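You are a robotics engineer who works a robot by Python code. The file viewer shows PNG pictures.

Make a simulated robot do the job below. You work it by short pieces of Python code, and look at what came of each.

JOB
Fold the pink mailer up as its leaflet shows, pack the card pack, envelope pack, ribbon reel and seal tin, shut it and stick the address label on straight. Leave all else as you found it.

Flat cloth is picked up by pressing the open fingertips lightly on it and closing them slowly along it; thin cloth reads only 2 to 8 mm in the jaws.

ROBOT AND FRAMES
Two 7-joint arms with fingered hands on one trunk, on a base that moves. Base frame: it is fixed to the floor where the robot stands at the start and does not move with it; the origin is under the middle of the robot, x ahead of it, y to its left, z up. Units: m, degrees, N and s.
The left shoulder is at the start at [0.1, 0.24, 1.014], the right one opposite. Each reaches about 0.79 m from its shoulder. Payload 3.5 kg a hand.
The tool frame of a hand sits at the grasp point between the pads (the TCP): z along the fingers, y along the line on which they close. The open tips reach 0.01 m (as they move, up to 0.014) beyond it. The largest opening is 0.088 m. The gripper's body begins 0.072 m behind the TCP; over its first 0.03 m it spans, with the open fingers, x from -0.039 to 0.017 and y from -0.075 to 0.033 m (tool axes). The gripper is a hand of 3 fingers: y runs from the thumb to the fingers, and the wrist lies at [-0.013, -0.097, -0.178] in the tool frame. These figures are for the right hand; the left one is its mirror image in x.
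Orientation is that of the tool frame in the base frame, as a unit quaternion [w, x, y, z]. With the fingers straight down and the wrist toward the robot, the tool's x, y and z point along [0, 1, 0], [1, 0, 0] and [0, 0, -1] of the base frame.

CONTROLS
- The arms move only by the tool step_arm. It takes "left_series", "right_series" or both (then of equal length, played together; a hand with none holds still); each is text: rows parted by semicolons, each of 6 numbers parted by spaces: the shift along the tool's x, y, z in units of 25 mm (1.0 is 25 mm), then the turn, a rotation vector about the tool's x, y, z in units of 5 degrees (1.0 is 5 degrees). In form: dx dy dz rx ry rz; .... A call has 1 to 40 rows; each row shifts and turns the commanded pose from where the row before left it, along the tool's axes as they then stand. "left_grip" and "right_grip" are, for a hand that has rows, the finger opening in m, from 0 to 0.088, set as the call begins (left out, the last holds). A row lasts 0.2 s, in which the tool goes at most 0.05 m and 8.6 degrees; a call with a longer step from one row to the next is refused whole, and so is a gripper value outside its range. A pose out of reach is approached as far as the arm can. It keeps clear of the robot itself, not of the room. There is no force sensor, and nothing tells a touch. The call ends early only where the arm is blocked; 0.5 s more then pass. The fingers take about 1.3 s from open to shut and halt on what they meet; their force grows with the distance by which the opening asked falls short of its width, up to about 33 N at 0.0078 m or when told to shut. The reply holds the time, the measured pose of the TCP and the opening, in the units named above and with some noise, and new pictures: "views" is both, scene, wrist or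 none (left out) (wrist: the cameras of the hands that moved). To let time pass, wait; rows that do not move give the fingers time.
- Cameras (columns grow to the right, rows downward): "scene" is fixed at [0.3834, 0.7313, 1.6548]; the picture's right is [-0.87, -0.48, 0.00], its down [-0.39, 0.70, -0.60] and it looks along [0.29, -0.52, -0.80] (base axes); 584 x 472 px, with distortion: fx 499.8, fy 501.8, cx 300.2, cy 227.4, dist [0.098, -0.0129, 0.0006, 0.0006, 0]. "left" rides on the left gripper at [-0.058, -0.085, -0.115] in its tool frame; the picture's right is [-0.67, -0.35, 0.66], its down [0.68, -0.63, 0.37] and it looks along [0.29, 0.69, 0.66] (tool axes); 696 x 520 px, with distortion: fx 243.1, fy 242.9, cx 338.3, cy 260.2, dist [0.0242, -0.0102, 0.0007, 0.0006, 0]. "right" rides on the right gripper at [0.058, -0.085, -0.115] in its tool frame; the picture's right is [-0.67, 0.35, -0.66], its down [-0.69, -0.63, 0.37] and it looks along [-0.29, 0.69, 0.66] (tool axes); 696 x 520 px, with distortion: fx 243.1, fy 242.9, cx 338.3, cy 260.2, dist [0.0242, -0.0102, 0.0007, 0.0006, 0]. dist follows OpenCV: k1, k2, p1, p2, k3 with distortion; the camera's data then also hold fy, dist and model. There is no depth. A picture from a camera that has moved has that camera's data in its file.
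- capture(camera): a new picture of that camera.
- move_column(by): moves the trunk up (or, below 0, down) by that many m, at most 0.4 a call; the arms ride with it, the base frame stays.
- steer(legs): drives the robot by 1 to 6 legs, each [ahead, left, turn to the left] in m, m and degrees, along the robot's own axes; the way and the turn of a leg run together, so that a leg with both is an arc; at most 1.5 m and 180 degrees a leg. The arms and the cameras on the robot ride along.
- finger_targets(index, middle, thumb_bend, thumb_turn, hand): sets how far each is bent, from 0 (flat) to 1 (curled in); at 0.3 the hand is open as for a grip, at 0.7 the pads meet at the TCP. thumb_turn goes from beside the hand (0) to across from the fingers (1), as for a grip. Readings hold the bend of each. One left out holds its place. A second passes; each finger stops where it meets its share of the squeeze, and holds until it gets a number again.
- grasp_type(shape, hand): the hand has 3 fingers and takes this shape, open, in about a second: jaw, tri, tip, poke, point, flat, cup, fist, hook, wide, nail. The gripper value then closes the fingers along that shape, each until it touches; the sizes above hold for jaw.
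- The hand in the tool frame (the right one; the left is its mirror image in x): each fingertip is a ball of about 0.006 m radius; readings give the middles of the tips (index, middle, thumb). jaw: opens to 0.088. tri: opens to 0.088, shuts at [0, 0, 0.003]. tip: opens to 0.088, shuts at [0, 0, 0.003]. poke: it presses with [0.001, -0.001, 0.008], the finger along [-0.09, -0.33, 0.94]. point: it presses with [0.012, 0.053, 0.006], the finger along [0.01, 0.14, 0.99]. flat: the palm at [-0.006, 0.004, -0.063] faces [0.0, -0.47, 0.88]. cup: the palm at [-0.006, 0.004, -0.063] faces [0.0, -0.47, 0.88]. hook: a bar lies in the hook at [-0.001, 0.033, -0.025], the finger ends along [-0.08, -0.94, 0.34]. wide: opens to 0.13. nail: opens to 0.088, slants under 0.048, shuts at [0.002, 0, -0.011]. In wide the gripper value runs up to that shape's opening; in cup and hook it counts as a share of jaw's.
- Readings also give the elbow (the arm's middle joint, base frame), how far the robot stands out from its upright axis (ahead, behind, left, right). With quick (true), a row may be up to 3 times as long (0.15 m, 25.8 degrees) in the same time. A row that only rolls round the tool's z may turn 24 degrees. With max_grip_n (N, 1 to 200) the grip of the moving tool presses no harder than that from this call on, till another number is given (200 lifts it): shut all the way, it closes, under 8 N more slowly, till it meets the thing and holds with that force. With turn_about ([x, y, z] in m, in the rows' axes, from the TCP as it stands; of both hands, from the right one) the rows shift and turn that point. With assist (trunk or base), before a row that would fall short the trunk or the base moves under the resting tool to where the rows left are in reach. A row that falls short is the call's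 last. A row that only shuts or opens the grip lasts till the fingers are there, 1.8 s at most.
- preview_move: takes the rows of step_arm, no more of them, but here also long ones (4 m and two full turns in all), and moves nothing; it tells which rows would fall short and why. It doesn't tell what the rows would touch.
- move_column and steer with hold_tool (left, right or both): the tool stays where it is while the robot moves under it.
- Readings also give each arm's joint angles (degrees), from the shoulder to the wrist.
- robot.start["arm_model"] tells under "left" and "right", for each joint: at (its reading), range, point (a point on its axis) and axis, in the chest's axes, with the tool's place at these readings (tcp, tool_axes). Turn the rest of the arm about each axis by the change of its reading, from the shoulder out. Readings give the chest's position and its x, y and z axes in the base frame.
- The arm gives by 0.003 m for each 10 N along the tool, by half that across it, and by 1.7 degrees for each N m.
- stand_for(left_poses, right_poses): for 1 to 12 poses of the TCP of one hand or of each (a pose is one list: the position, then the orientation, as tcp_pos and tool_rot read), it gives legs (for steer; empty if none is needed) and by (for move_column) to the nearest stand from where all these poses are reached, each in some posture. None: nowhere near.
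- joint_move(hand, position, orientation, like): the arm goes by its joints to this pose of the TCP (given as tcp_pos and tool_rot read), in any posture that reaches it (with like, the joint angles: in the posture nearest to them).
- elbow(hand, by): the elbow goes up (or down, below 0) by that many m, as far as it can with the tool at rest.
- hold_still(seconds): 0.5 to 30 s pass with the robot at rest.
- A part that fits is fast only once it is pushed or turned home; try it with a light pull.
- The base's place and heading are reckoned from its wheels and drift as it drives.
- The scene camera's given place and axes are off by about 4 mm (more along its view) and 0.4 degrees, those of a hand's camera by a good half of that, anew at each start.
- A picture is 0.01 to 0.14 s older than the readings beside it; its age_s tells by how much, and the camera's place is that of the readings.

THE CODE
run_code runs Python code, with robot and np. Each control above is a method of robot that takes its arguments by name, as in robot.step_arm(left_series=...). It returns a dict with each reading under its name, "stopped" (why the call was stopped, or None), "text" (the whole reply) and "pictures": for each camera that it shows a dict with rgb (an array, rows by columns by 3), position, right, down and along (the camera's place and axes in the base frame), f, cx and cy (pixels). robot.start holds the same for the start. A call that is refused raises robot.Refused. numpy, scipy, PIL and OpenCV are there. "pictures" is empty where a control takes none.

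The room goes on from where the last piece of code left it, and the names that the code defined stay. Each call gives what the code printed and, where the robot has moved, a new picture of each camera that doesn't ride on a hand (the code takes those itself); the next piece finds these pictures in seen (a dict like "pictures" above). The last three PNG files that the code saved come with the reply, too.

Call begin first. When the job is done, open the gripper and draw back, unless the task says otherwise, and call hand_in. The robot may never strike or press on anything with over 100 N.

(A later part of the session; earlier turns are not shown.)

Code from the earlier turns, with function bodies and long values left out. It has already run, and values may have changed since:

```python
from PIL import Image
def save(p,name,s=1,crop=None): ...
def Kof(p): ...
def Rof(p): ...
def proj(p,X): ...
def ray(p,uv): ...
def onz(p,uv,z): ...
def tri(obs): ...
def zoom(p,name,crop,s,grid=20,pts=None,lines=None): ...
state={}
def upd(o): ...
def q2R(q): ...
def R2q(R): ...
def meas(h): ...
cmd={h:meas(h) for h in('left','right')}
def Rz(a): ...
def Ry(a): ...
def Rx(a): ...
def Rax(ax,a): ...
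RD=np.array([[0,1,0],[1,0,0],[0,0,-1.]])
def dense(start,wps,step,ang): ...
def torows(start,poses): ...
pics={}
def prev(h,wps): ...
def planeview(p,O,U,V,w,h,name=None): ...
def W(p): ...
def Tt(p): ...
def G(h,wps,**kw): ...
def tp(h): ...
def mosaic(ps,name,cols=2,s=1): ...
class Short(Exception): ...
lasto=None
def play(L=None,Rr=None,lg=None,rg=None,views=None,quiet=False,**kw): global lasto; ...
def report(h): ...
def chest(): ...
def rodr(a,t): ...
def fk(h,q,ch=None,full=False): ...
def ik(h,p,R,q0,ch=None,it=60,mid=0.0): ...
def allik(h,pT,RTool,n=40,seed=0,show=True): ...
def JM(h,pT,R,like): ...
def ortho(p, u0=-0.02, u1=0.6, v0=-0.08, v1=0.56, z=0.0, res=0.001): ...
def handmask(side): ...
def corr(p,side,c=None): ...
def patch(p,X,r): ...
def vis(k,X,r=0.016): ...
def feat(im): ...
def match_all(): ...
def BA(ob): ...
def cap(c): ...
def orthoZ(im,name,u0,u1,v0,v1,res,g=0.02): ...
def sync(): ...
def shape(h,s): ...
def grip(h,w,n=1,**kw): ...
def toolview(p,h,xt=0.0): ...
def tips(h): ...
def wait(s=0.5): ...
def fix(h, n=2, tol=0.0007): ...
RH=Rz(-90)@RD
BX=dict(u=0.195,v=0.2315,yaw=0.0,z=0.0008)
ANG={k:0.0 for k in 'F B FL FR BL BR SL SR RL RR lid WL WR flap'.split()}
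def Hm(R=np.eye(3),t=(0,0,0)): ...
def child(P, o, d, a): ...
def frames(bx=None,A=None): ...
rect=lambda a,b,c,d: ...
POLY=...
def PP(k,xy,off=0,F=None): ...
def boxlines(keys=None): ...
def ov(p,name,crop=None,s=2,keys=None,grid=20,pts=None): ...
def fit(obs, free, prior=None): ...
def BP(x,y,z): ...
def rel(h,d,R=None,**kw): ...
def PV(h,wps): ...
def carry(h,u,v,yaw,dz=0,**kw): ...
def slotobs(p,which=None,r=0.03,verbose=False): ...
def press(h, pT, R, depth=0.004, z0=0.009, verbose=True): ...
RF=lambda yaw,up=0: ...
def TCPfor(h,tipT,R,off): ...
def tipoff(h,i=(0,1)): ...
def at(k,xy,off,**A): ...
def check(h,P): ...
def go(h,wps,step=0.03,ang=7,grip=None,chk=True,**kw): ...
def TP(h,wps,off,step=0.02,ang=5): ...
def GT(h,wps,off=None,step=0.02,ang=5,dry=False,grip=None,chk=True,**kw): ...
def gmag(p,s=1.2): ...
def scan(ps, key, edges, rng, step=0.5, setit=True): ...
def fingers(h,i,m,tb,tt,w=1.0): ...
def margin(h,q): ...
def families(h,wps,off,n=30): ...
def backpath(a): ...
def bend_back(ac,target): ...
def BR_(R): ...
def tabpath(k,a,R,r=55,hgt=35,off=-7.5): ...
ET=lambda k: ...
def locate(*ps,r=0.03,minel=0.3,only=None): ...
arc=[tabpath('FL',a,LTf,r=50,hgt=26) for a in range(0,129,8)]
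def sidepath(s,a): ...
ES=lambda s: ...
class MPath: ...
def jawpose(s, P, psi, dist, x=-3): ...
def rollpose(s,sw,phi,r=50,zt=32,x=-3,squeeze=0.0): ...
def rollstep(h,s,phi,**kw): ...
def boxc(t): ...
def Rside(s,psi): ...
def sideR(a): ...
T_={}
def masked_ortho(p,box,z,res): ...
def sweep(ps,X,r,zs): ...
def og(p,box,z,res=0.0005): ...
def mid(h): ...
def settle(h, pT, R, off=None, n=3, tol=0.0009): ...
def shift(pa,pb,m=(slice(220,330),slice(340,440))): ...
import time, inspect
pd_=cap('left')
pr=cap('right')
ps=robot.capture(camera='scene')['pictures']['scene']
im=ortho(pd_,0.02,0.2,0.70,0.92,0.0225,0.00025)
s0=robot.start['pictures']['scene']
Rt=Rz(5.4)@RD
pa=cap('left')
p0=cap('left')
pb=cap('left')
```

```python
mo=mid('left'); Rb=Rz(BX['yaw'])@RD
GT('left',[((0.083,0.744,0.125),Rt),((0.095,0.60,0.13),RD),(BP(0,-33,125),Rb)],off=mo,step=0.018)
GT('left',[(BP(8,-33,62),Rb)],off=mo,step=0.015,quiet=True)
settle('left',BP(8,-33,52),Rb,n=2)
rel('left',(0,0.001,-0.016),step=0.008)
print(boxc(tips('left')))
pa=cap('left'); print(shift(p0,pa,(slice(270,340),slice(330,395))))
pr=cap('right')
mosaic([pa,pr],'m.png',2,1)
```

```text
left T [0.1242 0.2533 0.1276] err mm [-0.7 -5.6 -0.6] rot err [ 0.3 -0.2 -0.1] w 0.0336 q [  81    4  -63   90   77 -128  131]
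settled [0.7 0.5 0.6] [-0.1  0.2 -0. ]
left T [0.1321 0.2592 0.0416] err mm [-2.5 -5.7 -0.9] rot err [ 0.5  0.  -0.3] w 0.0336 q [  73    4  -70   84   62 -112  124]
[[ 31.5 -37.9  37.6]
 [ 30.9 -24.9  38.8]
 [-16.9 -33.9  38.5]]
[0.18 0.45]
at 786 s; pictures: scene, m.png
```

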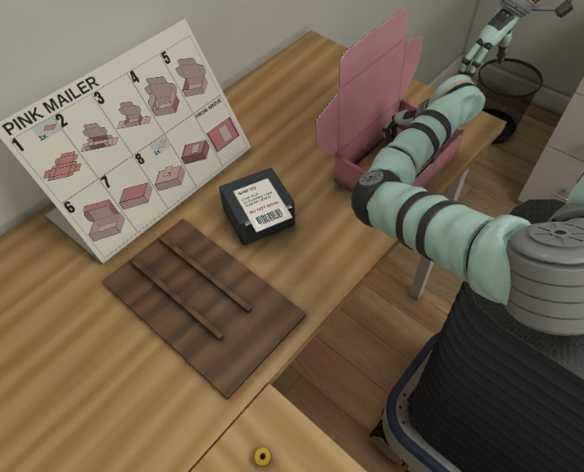

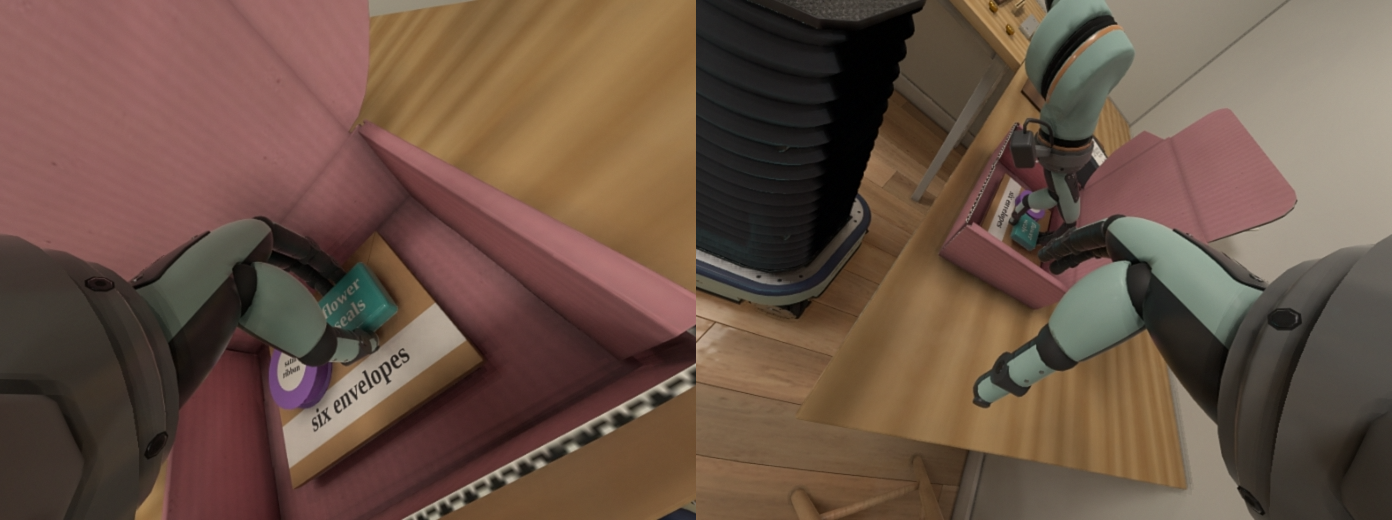

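```python
rel('left',(0,0,-0.0095),step=0.004)
print(boxc(tips('left')))
grip('left',0.06,2,max_grip_n=200)
rel('left',(0,0,0.03),step=0.01,quiet=True)
rel('left',(-0.015,0.03,0.07),step=0.02,quiet=True)
pa=cap('left'); pr=cap('right')
refine([pa,pr],['u','v','yaw','lid','F','B'])
ov(pa,'o.png',s=2)
zoom(p0_env if 'p0_env' in globals() else T_['a'],'z.png',(0,0,696,520),2,grid=0)
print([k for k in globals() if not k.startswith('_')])
```

```text
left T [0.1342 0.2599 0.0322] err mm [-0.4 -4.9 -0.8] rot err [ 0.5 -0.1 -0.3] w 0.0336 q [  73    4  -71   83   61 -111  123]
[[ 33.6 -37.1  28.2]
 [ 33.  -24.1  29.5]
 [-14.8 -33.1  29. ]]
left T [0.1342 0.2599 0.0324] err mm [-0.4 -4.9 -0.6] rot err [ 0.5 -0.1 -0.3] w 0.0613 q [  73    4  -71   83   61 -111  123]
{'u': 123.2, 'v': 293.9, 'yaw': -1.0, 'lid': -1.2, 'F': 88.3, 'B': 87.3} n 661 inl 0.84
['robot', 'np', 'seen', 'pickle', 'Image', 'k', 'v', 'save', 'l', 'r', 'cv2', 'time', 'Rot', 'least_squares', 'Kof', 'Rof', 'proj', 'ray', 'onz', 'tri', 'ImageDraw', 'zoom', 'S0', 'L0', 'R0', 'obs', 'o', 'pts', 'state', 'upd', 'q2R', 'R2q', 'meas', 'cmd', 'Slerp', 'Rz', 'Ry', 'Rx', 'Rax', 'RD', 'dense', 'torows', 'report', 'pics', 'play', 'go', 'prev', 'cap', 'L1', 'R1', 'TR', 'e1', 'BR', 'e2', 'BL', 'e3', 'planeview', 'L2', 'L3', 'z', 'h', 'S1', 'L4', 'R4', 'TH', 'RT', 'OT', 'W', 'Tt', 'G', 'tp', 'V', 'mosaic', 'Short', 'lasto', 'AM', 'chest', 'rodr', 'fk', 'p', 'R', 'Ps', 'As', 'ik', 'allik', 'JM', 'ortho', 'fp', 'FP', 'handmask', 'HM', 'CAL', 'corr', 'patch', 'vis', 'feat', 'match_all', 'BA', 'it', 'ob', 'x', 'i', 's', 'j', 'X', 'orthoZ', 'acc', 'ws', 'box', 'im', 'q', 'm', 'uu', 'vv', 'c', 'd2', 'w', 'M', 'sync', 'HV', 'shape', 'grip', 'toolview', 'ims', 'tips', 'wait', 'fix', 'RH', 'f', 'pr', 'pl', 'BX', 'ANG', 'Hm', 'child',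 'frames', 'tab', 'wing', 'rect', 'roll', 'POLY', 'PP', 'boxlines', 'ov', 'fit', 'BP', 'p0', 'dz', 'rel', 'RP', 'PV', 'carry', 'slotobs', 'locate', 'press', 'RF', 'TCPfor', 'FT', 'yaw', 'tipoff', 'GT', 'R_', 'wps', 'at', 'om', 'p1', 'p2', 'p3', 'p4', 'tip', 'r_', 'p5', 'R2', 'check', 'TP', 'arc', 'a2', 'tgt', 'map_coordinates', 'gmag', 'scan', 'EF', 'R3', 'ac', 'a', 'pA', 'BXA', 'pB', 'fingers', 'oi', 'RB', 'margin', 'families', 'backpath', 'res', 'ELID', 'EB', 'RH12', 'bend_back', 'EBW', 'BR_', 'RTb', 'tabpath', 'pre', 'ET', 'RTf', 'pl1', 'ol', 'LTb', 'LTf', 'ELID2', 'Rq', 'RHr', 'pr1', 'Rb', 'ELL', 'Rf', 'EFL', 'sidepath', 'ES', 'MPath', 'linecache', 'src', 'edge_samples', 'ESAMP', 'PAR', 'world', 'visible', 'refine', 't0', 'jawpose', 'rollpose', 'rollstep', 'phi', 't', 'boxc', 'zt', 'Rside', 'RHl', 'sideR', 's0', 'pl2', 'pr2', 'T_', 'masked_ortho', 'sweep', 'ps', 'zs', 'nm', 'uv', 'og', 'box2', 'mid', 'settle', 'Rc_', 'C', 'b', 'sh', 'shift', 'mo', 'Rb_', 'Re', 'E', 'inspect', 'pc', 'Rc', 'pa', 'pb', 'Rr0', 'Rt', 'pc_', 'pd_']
at 791 s; pictures: scene, o.png, z.png
```

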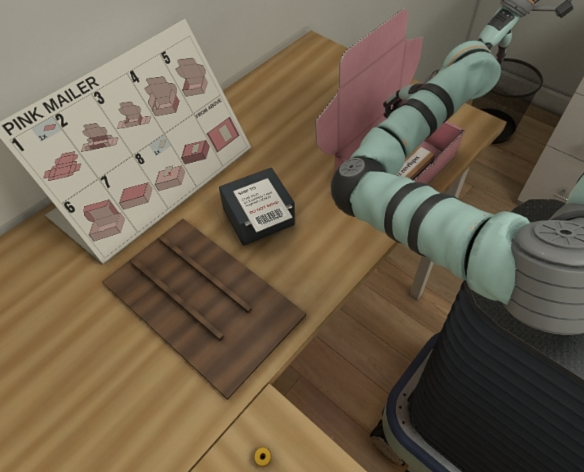

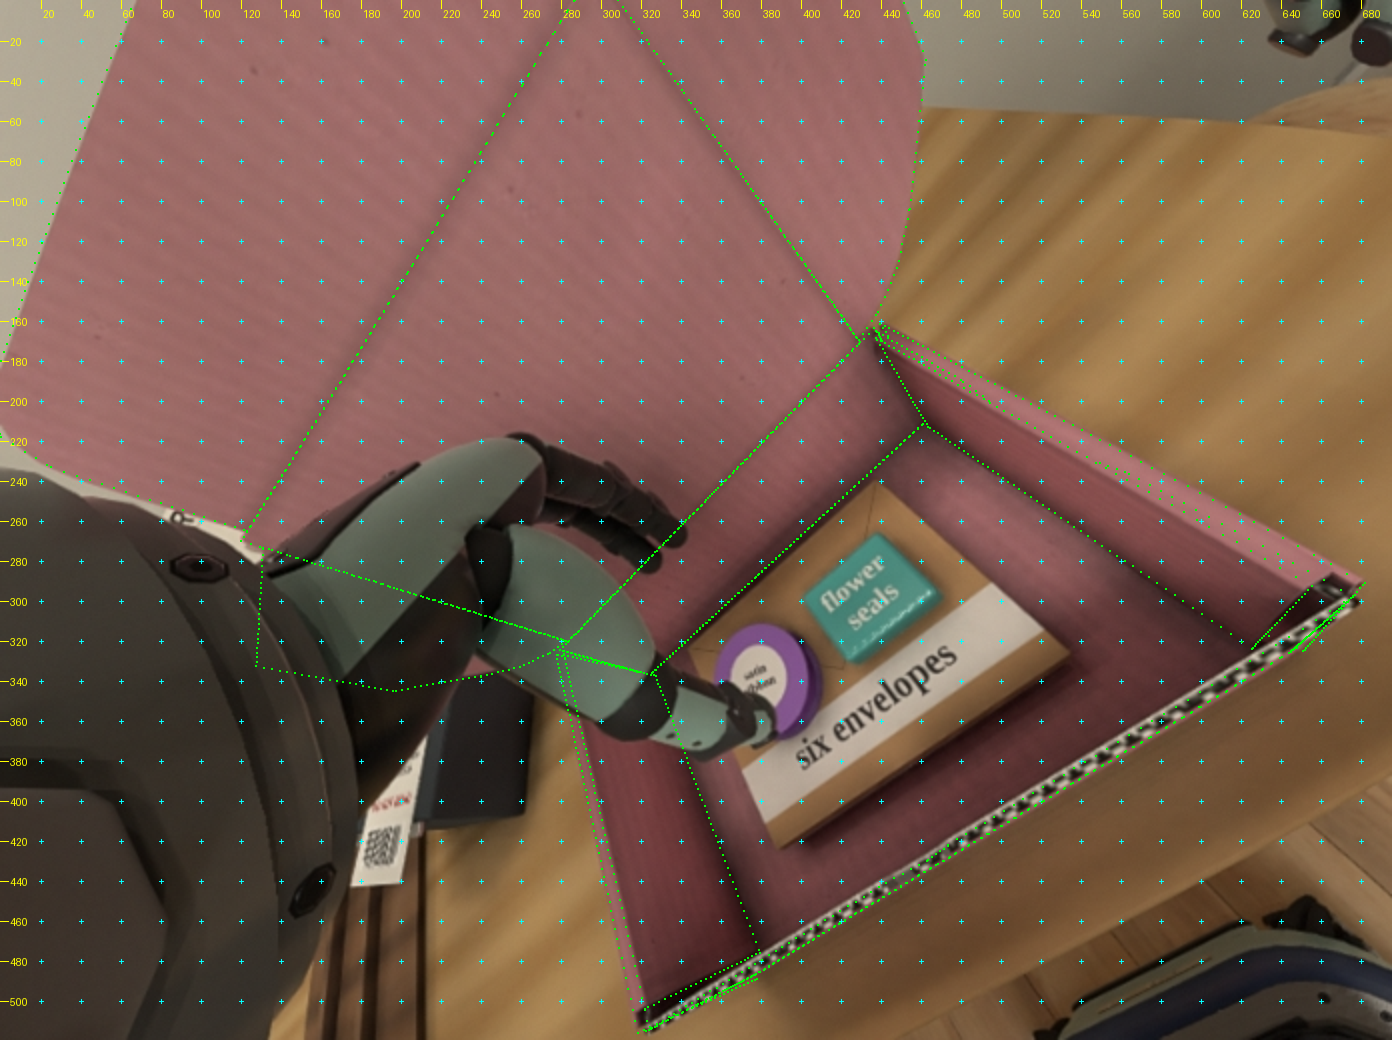

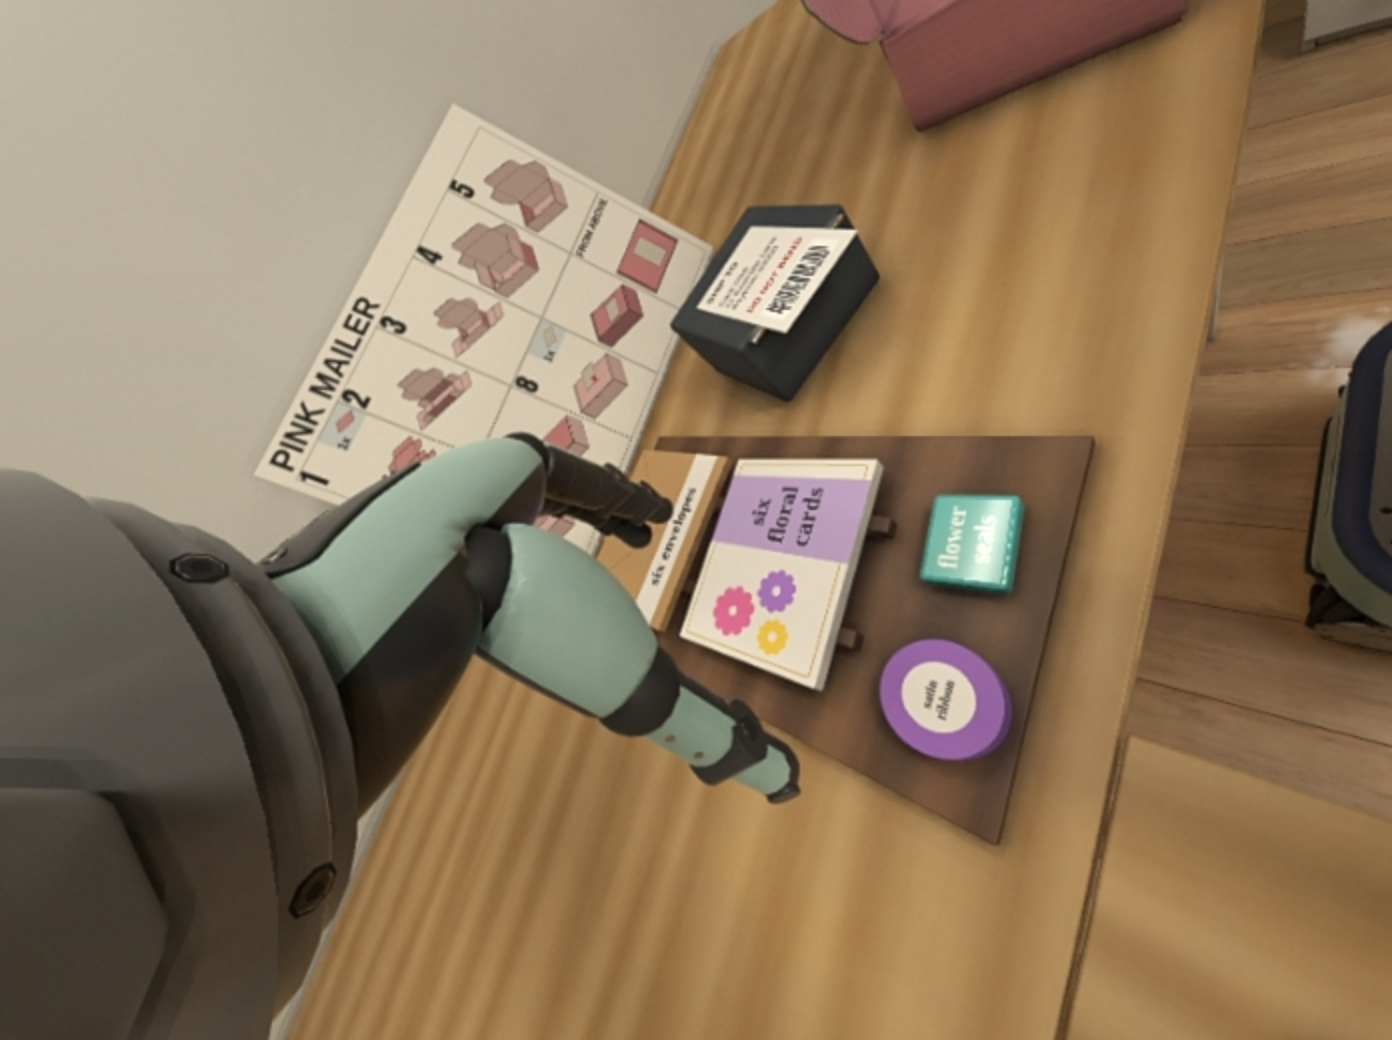

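```python
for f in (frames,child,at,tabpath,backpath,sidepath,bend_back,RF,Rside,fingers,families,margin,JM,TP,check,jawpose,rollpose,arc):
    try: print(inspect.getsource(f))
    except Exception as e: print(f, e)
print(PP)
for k in ('lid','WL','WR','flap','F','SL'): print(k,np.round(np.array(POLY[k]),4).tolist())
print(RH, RD)
```

```text
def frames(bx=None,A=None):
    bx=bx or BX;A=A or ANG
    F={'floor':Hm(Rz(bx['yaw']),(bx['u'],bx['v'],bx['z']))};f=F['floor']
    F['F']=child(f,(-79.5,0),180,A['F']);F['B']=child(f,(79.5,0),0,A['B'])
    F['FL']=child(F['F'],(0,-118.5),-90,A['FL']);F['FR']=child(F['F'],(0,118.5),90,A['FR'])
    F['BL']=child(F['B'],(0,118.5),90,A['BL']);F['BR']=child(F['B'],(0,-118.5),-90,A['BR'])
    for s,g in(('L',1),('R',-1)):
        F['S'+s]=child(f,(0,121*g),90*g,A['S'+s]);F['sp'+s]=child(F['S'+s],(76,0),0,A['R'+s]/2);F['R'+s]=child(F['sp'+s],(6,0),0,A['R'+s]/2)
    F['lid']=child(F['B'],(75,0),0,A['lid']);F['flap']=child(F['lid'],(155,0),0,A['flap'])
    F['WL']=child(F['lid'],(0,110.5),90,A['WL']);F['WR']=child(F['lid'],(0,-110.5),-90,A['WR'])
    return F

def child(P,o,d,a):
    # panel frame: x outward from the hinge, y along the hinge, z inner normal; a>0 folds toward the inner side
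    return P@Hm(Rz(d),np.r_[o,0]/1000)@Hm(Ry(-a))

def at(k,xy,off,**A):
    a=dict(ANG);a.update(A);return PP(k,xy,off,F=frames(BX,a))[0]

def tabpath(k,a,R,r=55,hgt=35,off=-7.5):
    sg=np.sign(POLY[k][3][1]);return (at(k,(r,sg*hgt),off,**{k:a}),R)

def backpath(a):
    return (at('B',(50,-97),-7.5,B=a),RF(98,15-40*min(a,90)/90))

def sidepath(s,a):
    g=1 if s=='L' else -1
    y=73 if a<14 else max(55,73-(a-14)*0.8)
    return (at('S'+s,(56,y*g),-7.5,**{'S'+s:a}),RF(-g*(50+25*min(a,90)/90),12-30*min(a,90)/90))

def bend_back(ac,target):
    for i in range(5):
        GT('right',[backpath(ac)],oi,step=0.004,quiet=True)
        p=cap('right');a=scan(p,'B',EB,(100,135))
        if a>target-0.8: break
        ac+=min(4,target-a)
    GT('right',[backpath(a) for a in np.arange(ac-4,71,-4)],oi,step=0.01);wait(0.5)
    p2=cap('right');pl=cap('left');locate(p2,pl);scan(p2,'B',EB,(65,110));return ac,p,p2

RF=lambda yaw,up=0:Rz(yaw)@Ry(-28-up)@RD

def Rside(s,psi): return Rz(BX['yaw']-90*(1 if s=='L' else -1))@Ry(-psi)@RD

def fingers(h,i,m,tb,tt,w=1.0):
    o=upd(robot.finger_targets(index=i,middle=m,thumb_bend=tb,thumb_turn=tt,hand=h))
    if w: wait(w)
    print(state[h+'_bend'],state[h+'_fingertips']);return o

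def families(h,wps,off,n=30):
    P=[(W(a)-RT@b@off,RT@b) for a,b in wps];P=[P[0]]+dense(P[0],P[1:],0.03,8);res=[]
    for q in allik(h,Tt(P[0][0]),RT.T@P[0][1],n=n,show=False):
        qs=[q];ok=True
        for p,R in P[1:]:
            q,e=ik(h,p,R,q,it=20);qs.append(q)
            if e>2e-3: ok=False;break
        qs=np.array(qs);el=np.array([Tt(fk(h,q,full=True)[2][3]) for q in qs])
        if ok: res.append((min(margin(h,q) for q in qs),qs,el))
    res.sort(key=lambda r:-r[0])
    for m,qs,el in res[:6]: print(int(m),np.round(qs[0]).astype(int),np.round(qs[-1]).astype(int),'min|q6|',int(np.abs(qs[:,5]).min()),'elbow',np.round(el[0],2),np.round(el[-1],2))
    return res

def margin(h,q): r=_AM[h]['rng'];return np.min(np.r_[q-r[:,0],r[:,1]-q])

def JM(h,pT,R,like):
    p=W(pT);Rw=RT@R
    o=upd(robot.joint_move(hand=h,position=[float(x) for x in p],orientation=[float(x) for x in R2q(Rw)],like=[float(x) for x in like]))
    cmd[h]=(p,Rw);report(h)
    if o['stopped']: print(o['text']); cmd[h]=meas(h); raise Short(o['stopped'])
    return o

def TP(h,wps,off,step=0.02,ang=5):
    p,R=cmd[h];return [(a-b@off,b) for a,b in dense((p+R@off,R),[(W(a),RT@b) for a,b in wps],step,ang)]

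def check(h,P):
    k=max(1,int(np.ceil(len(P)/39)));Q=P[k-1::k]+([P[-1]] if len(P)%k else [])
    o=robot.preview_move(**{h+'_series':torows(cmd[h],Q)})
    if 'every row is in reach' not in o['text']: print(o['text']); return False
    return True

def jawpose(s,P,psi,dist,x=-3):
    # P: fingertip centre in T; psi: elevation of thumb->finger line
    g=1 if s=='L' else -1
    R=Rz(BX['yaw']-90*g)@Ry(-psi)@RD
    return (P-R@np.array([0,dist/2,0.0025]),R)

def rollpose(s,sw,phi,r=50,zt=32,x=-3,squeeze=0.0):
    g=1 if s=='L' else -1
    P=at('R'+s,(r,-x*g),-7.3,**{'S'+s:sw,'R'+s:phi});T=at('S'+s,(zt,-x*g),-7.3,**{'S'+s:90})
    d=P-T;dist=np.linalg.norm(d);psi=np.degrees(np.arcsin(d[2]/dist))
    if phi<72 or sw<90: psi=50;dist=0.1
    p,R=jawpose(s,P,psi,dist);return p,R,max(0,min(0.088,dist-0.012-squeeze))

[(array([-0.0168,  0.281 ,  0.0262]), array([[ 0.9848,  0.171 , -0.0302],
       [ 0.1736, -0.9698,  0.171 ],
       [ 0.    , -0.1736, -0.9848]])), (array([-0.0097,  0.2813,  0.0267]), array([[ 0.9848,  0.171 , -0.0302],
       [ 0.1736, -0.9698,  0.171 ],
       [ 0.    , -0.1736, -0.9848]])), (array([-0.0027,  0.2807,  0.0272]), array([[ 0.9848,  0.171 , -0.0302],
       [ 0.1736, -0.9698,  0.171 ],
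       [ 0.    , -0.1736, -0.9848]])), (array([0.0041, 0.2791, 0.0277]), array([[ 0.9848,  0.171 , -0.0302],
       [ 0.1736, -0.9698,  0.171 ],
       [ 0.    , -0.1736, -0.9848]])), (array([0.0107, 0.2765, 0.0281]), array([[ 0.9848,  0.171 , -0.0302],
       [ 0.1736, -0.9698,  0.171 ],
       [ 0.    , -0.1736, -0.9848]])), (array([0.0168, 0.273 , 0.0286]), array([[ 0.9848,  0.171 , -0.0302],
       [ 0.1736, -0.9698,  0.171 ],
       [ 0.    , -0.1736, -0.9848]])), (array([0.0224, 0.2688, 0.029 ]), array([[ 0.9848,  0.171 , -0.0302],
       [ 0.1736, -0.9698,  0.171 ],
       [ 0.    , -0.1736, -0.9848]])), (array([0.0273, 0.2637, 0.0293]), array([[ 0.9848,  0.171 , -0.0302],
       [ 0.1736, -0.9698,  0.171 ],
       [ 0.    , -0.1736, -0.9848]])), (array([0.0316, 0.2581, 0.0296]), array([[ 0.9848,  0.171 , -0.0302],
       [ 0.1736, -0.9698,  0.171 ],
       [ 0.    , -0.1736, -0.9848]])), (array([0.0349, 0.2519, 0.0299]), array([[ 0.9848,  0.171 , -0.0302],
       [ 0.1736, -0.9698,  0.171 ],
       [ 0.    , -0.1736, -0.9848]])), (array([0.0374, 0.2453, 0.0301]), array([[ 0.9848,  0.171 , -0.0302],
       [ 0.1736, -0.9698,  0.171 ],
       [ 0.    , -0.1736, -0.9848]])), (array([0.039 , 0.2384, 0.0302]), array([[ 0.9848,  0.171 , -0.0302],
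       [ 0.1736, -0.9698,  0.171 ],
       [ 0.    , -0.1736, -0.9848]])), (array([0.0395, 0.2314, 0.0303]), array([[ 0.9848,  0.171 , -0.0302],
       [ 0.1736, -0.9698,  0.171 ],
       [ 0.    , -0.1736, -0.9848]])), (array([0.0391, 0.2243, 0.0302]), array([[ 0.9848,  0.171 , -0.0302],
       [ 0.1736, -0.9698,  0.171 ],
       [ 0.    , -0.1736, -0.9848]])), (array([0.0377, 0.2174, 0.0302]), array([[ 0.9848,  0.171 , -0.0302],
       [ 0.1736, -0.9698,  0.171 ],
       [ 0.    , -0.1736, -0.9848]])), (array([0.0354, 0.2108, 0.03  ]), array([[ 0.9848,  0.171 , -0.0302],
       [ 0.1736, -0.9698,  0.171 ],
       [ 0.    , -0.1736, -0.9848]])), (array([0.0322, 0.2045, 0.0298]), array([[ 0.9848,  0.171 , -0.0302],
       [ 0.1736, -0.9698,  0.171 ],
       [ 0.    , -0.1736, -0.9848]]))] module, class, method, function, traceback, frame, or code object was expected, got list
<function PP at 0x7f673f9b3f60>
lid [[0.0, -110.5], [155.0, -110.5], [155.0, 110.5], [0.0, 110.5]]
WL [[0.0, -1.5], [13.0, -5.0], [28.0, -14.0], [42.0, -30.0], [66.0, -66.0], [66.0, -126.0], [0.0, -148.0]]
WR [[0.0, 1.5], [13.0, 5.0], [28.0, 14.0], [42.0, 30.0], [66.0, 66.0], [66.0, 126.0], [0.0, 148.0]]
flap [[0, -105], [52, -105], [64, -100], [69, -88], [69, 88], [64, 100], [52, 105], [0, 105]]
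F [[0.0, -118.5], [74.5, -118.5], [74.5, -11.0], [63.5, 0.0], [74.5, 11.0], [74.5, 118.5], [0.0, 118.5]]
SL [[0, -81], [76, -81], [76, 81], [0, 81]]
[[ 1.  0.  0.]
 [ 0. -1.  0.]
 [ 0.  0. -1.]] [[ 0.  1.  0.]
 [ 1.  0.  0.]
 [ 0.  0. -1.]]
at 791 s; pictures: none, as the robot has not moved
```

```python
grip('left',0.088,3)
def wingpath(s,a,r=52,hgt=85,off=-7.5,lid=None,roll=None,pitch=None):
    g=1 if s=='L' else -1
    A={'W'+s:a}
    if lid is not None: A['lid']=lid
    ro=np.interp(a,[0,60,130],[10,25,25]) if roll is None else roll
    pi=np.interp(a,[0,60,120,140],[0,0,-25,-28]) if pitch is None else pitch
    return (at('W'+s,(r,-g*hgt),off,**A),Rz(BX['yaw'])@Rx(-g*ro)@Ry(pi)@RD)
ol=tipoff('left',(0,))
for a in (-15,0,45,90,125):
    p,R=wingpath('L',a); print(a,boxc(p),np.round(R[:,2],2),'thumb',boxc(p+R@(tipoff('left',(2,))-ol)),'wrist',boxc(p+R@(np.array([0.013,-0.097,-0.178])-ol)),'cam',boxc(p+R@(np.array([-0.058,-0.095,-0.13])-ol)))
p,R=wingpath('L',-12)
start=[(BP(20,60,130),Rz(BX['yaw'])@RD),(BP(20,170,240),R),(p+[0,0,0.085],R),(p,R)]
GT('left',start+[wingpath('L',a) for a in range(-10,131,10)],ol,dry=True)
print(boxc(tips('left')))
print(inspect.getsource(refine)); print(PAR, ESAMP.keys() if hasattr(ESAMP,'keys') else len(ESAMP))
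```

```text
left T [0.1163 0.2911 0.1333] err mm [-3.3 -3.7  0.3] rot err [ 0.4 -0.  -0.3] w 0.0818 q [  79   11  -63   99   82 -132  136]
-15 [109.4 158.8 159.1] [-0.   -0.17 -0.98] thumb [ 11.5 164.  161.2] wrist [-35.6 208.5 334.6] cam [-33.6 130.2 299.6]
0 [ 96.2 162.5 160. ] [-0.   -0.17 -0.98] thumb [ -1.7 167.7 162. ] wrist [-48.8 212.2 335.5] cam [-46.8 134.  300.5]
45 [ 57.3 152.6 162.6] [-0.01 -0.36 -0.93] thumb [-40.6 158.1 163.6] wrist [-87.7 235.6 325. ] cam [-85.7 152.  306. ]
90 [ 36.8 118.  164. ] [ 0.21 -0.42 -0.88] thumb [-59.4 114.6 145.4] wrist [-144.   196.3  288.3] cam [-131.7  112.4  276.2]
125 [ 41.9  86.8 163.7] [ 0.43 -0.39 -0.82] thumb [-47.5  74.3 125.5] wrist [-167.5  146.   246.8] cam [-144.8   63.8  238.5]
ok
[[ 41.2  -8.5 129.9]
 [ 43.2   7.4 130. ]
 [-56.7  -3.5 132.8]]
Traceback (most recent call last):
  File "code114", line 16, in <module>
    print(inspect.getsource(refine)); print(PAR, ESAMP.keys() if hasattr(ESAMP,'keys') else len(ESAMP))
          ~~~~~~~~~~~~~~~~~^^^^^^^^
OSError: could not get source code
at 793 s; pictures: scene
```

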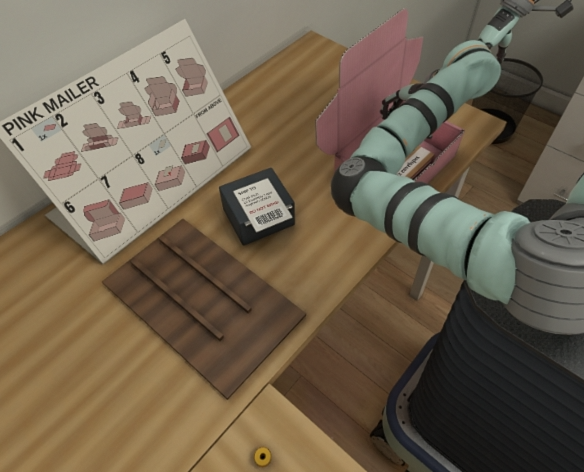

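```python
HG=92
p,R=wingpath('L',-14,hgt=HG)
GT('left',[(BP(25,60,140),Rz(BX['yaw'])@RD),(BP(30,215,167),R),(p+[0,0.055,0],R),(p,R)],ol,step=0.018)
pa=cap('left');pr=cap('right')
GT('left',[wingpath('L',a,hgt=HG) for a in range(-10,36,5)],ol,step=0.006)
print(boxc(tips('left')))
pb=cap('left');pr2=cap('right')
BX0=dict(BX);AN0=dict(ANG)
mosaic([pa,pr,pb,pr2],'m.png',2,1)
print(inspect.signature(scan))
```

```text
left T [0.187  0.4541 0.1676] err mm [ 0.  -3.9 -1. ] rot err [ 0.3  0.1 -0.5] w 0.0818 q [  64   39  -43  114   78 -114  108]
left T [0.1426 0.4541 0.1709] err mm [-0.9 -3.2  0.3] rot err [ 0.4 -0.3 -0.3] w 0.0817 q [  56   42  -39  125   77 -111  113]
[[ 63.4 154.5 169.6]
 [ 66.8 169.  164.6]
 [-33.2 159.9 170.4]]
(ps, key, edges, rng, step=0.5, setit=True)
at 803 s; pictures: scene, m.png
```

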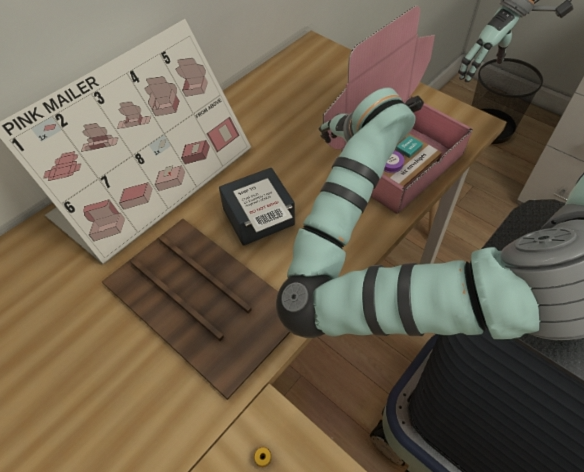

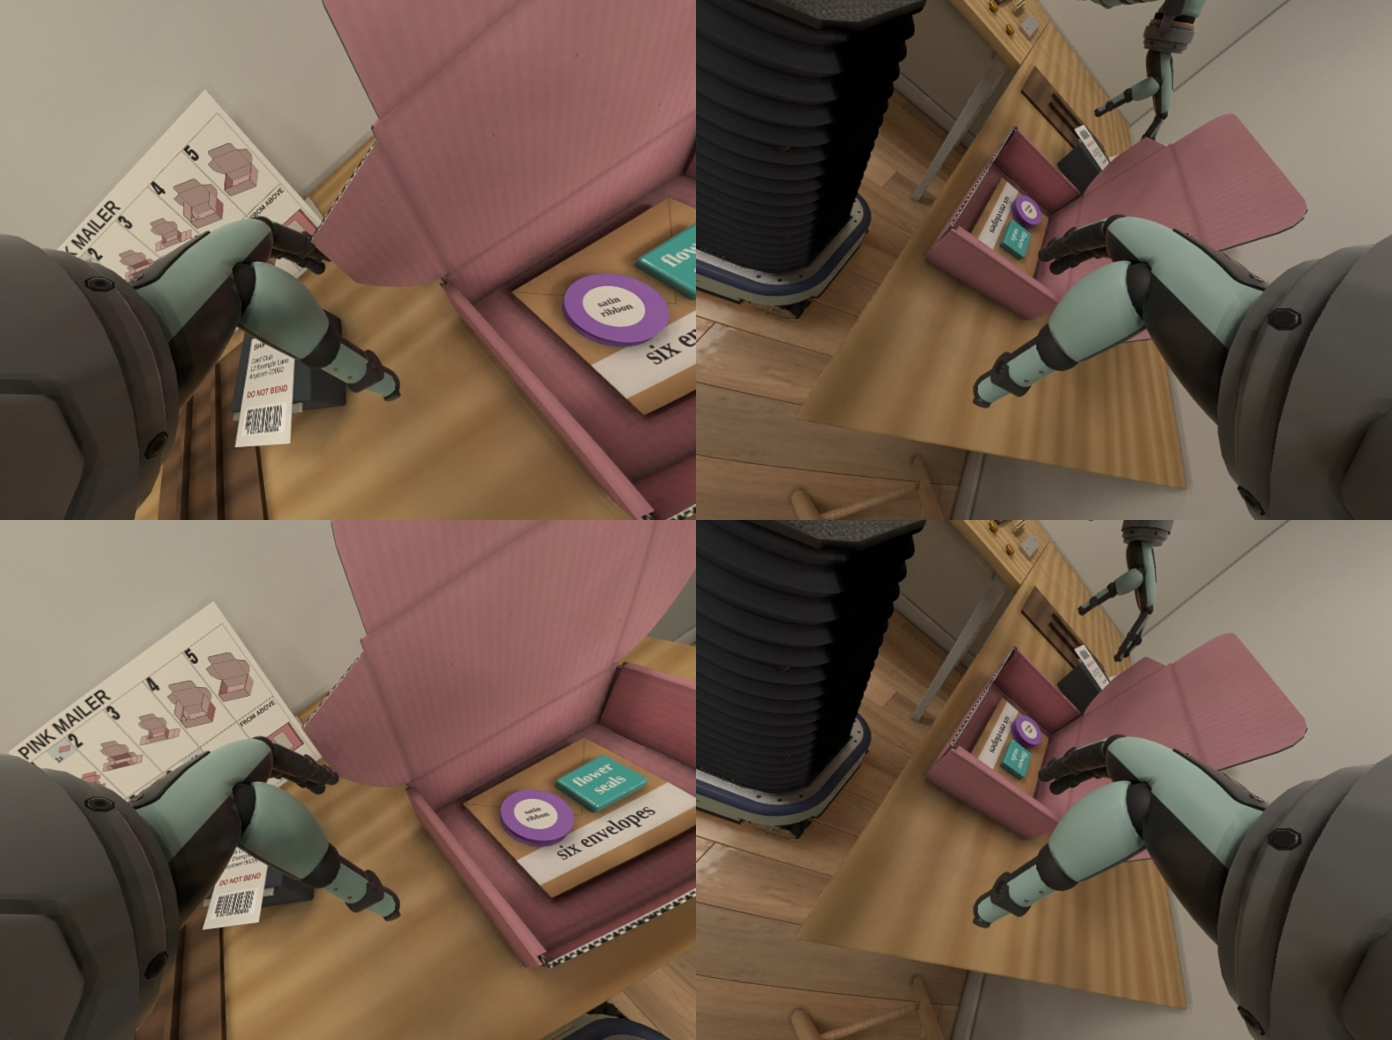

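```python
BX['v']-=0.015;BX['yaw']-=3
refine([pb,pr2],['u','v','yaw','lid','WL','flap'],radii=(25,18,12,8,5,3))
ov(pb,'o.png',s=2); ov(pr2,'o2.png',s=2); ov(pa,'o3.png',s=2)
print(boxc(tips('left')))
```

```text
{'u': 117.8, 'v': 276.3, 'yaw': -3.7, 'lid': -0.2, 'WL': 1.8, 'flap': 0.2} n 631 inl 0.86
[[ 60.3 175.2 169.6]
 [ 63.  189.8 164.6]
 [-36.4 176.  170.4]]
at 803 s; pictures: o.png, o2.png, o3.png
```

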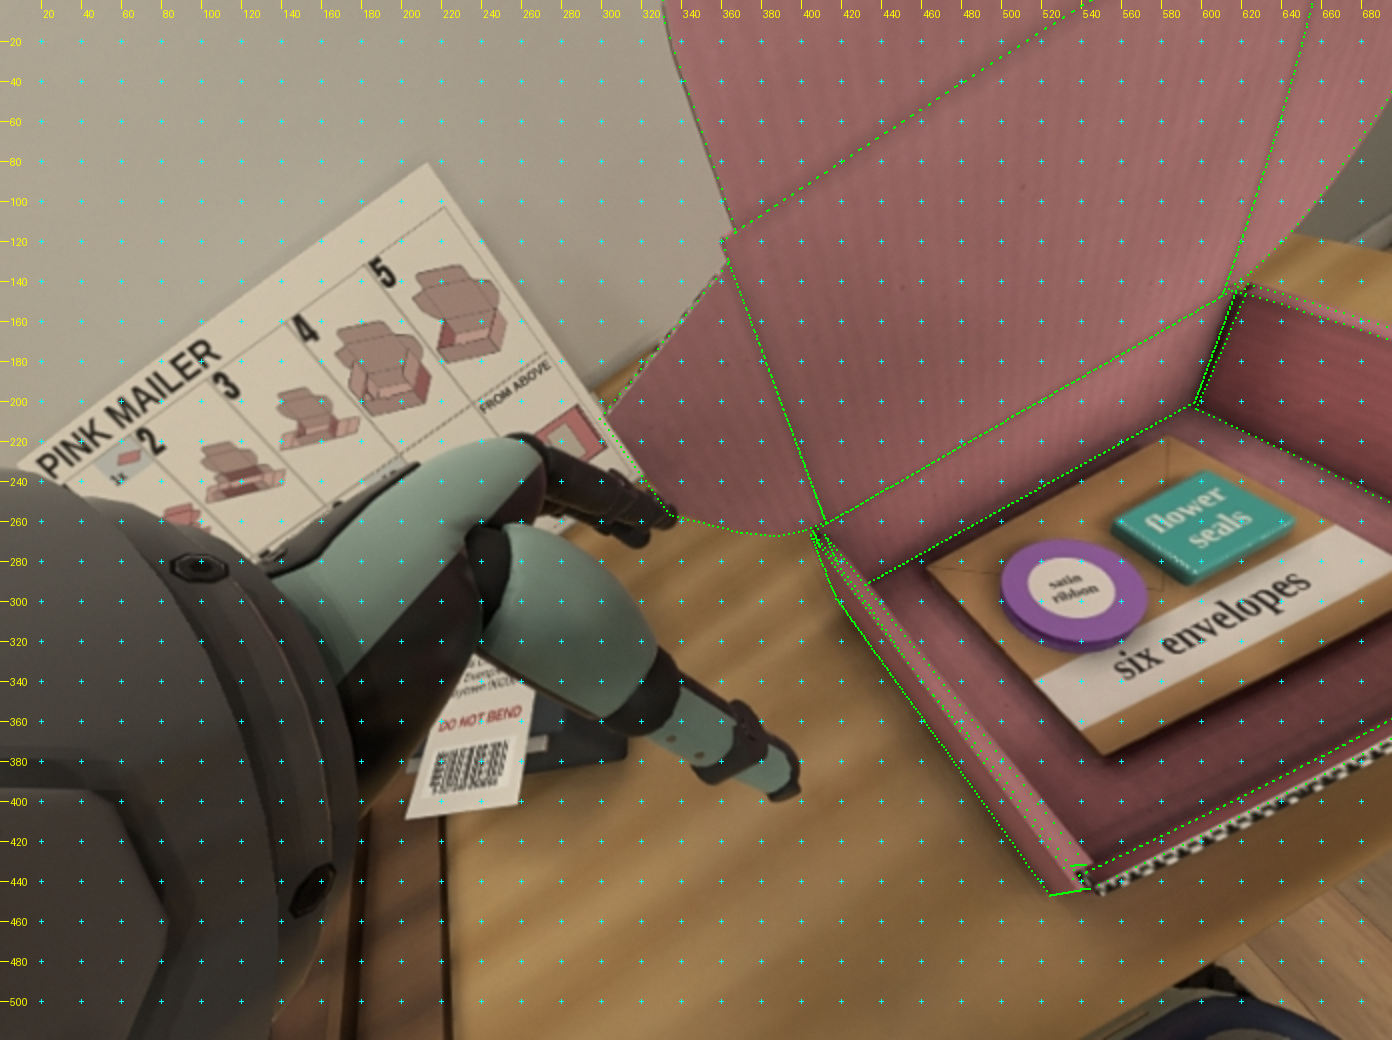

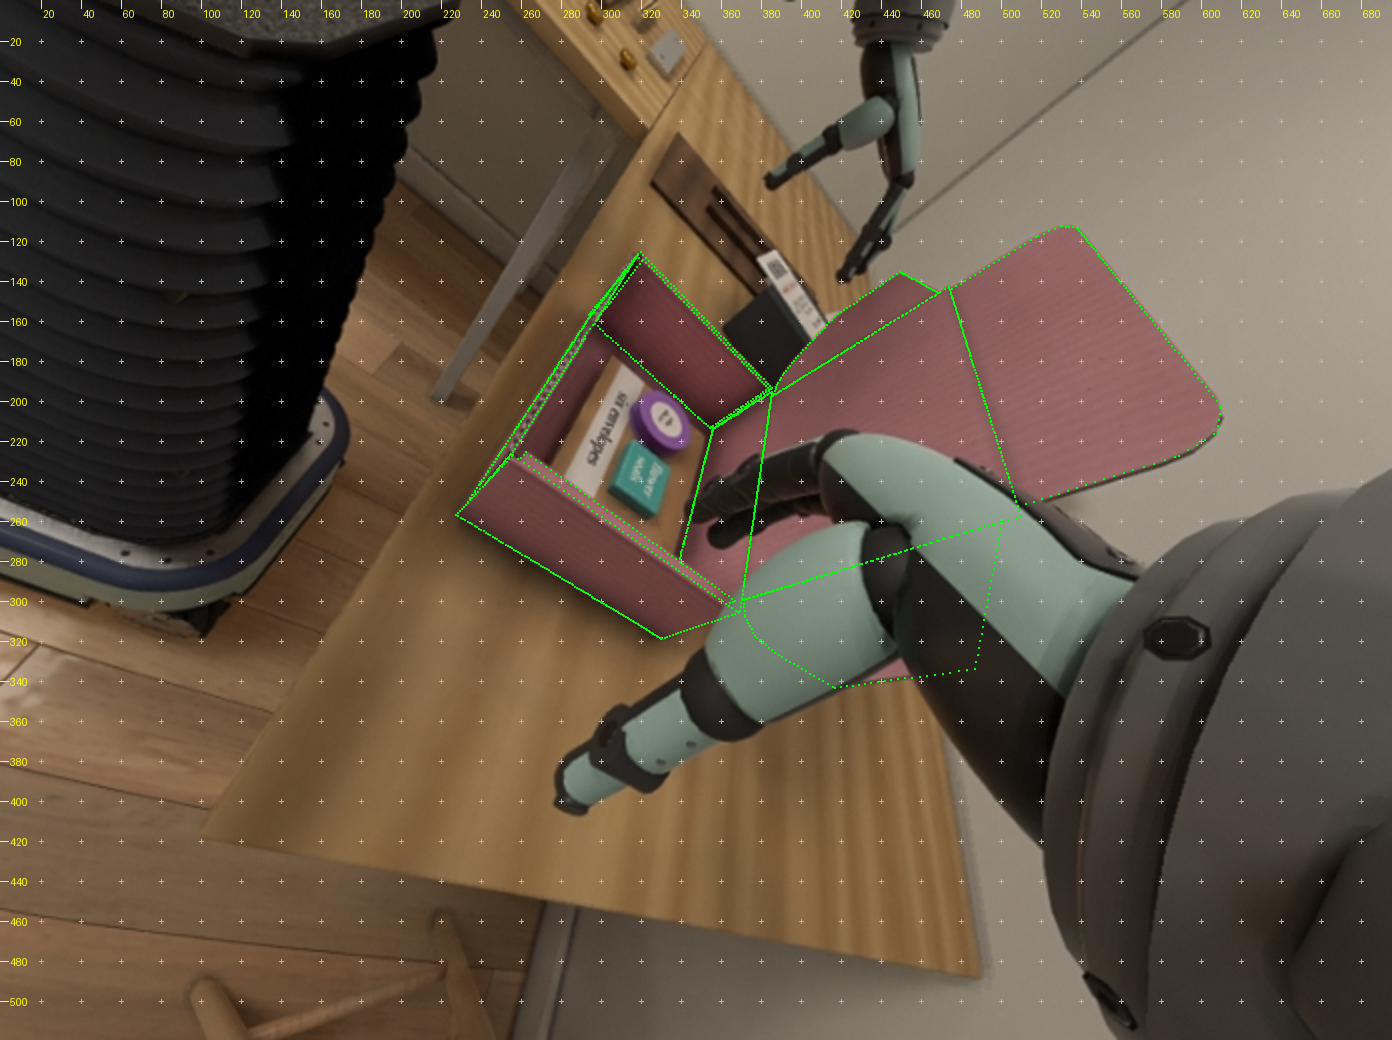

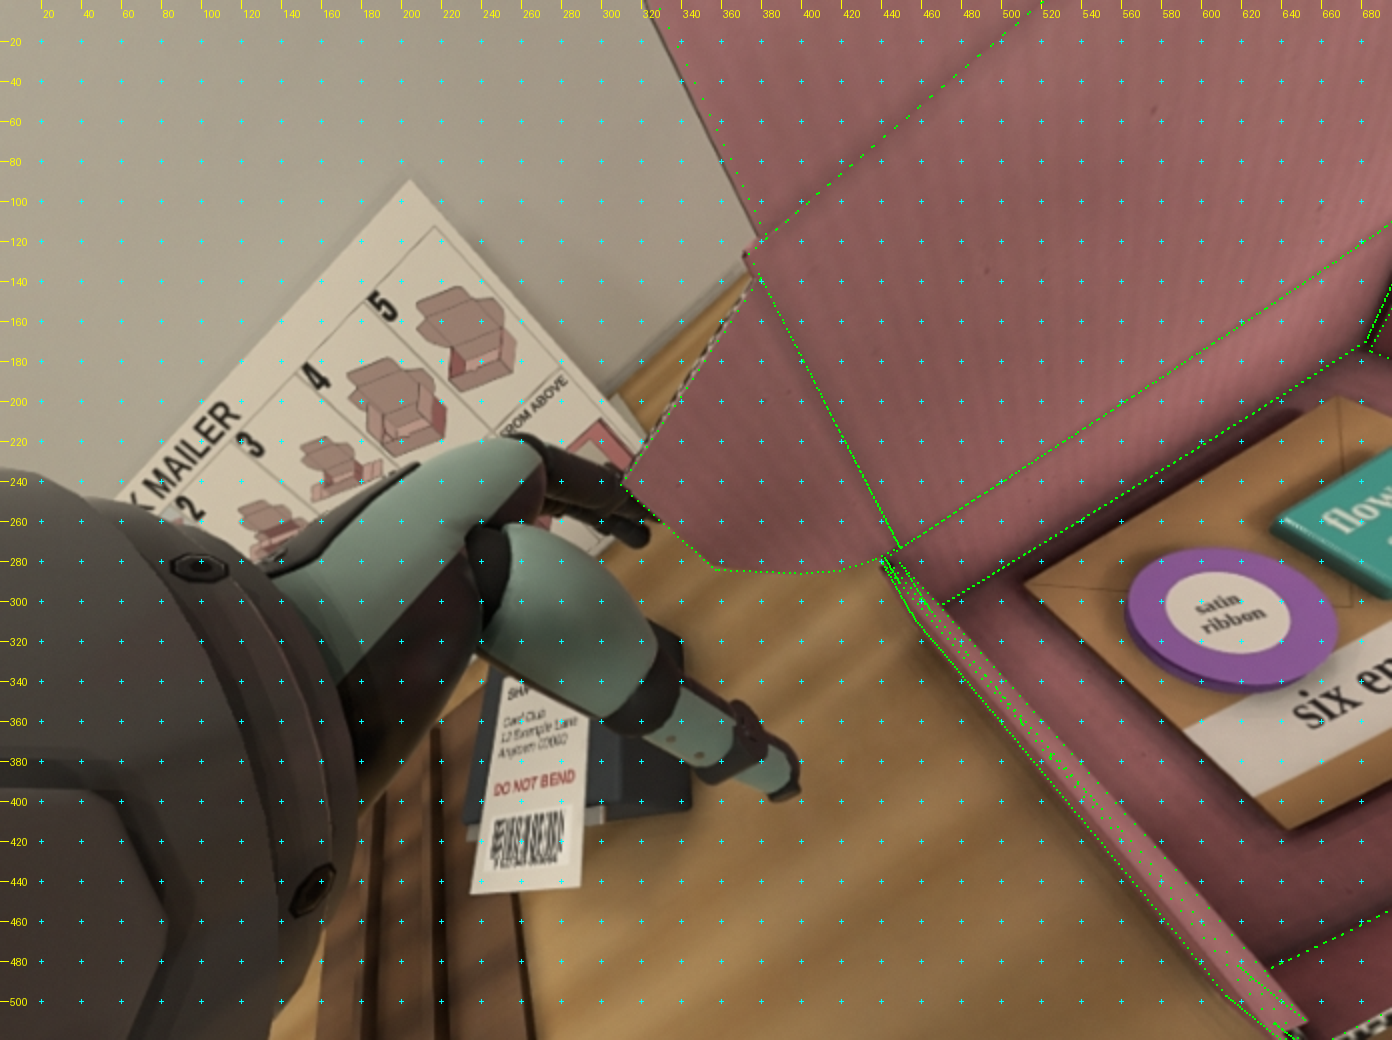

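```python
def look(free=('u','v','yaw','lid','WL','WR','flap'),radii=(12,8,5,3),hs=('left','right')):
    ps=[cap(h) for h in hs]; refine(ps,list(free),radii=radii); return ps
FR_=('u','v','yaw','lid','WL','flap')
p,R=wingpath('L',-14,hgt=HG)
GT('left',[(BP(55,215,167),R),(p+[0,0.055,0],R)],ol,step=0.012)
ps1=look(FR_)
p,R=wingpath('L',-14,hgt=HG)
GT('left',[(p,R)],ol,step=0.008)
ps2=look(FR_)
print(boxc(tips('left')))
mosaic(ps1+ps2,'m.png',2,1)
```

```text
left T [0.1877 0.4883 0.1696] err mm [ 0.  -4.   0.6] rot err [ 0.3  0.1 -0.2] w 0.0817 q [  59   43  -38  116   79 -110   99]
{'u': 118.0, 'v': 277.3, 'yaw': -4.3, 'lid': -0.1, 'WL': 4.1, 'flap': 0.5} n 518 inl 0.83
left T [0.1887 0.434  0.1694] err mm [-0.7 -3.6  0.4] rot err [ 0.5  0.1 -0.1] w 0.0814 q [  65   35  -43  111   78 -113  104]
{'u': 114.9, 'v': 268.0, 'yaw': -5.9, 'lid': 0.1, 'WL': 1.4, 'flap': 0.5} n 591 inl 0.71
[[108.  169.4 168.6]
 [106.  183.7 164.2]
 [  6.5 170.6 169.1]]
at 811 s; pictures: scene, m.png
```

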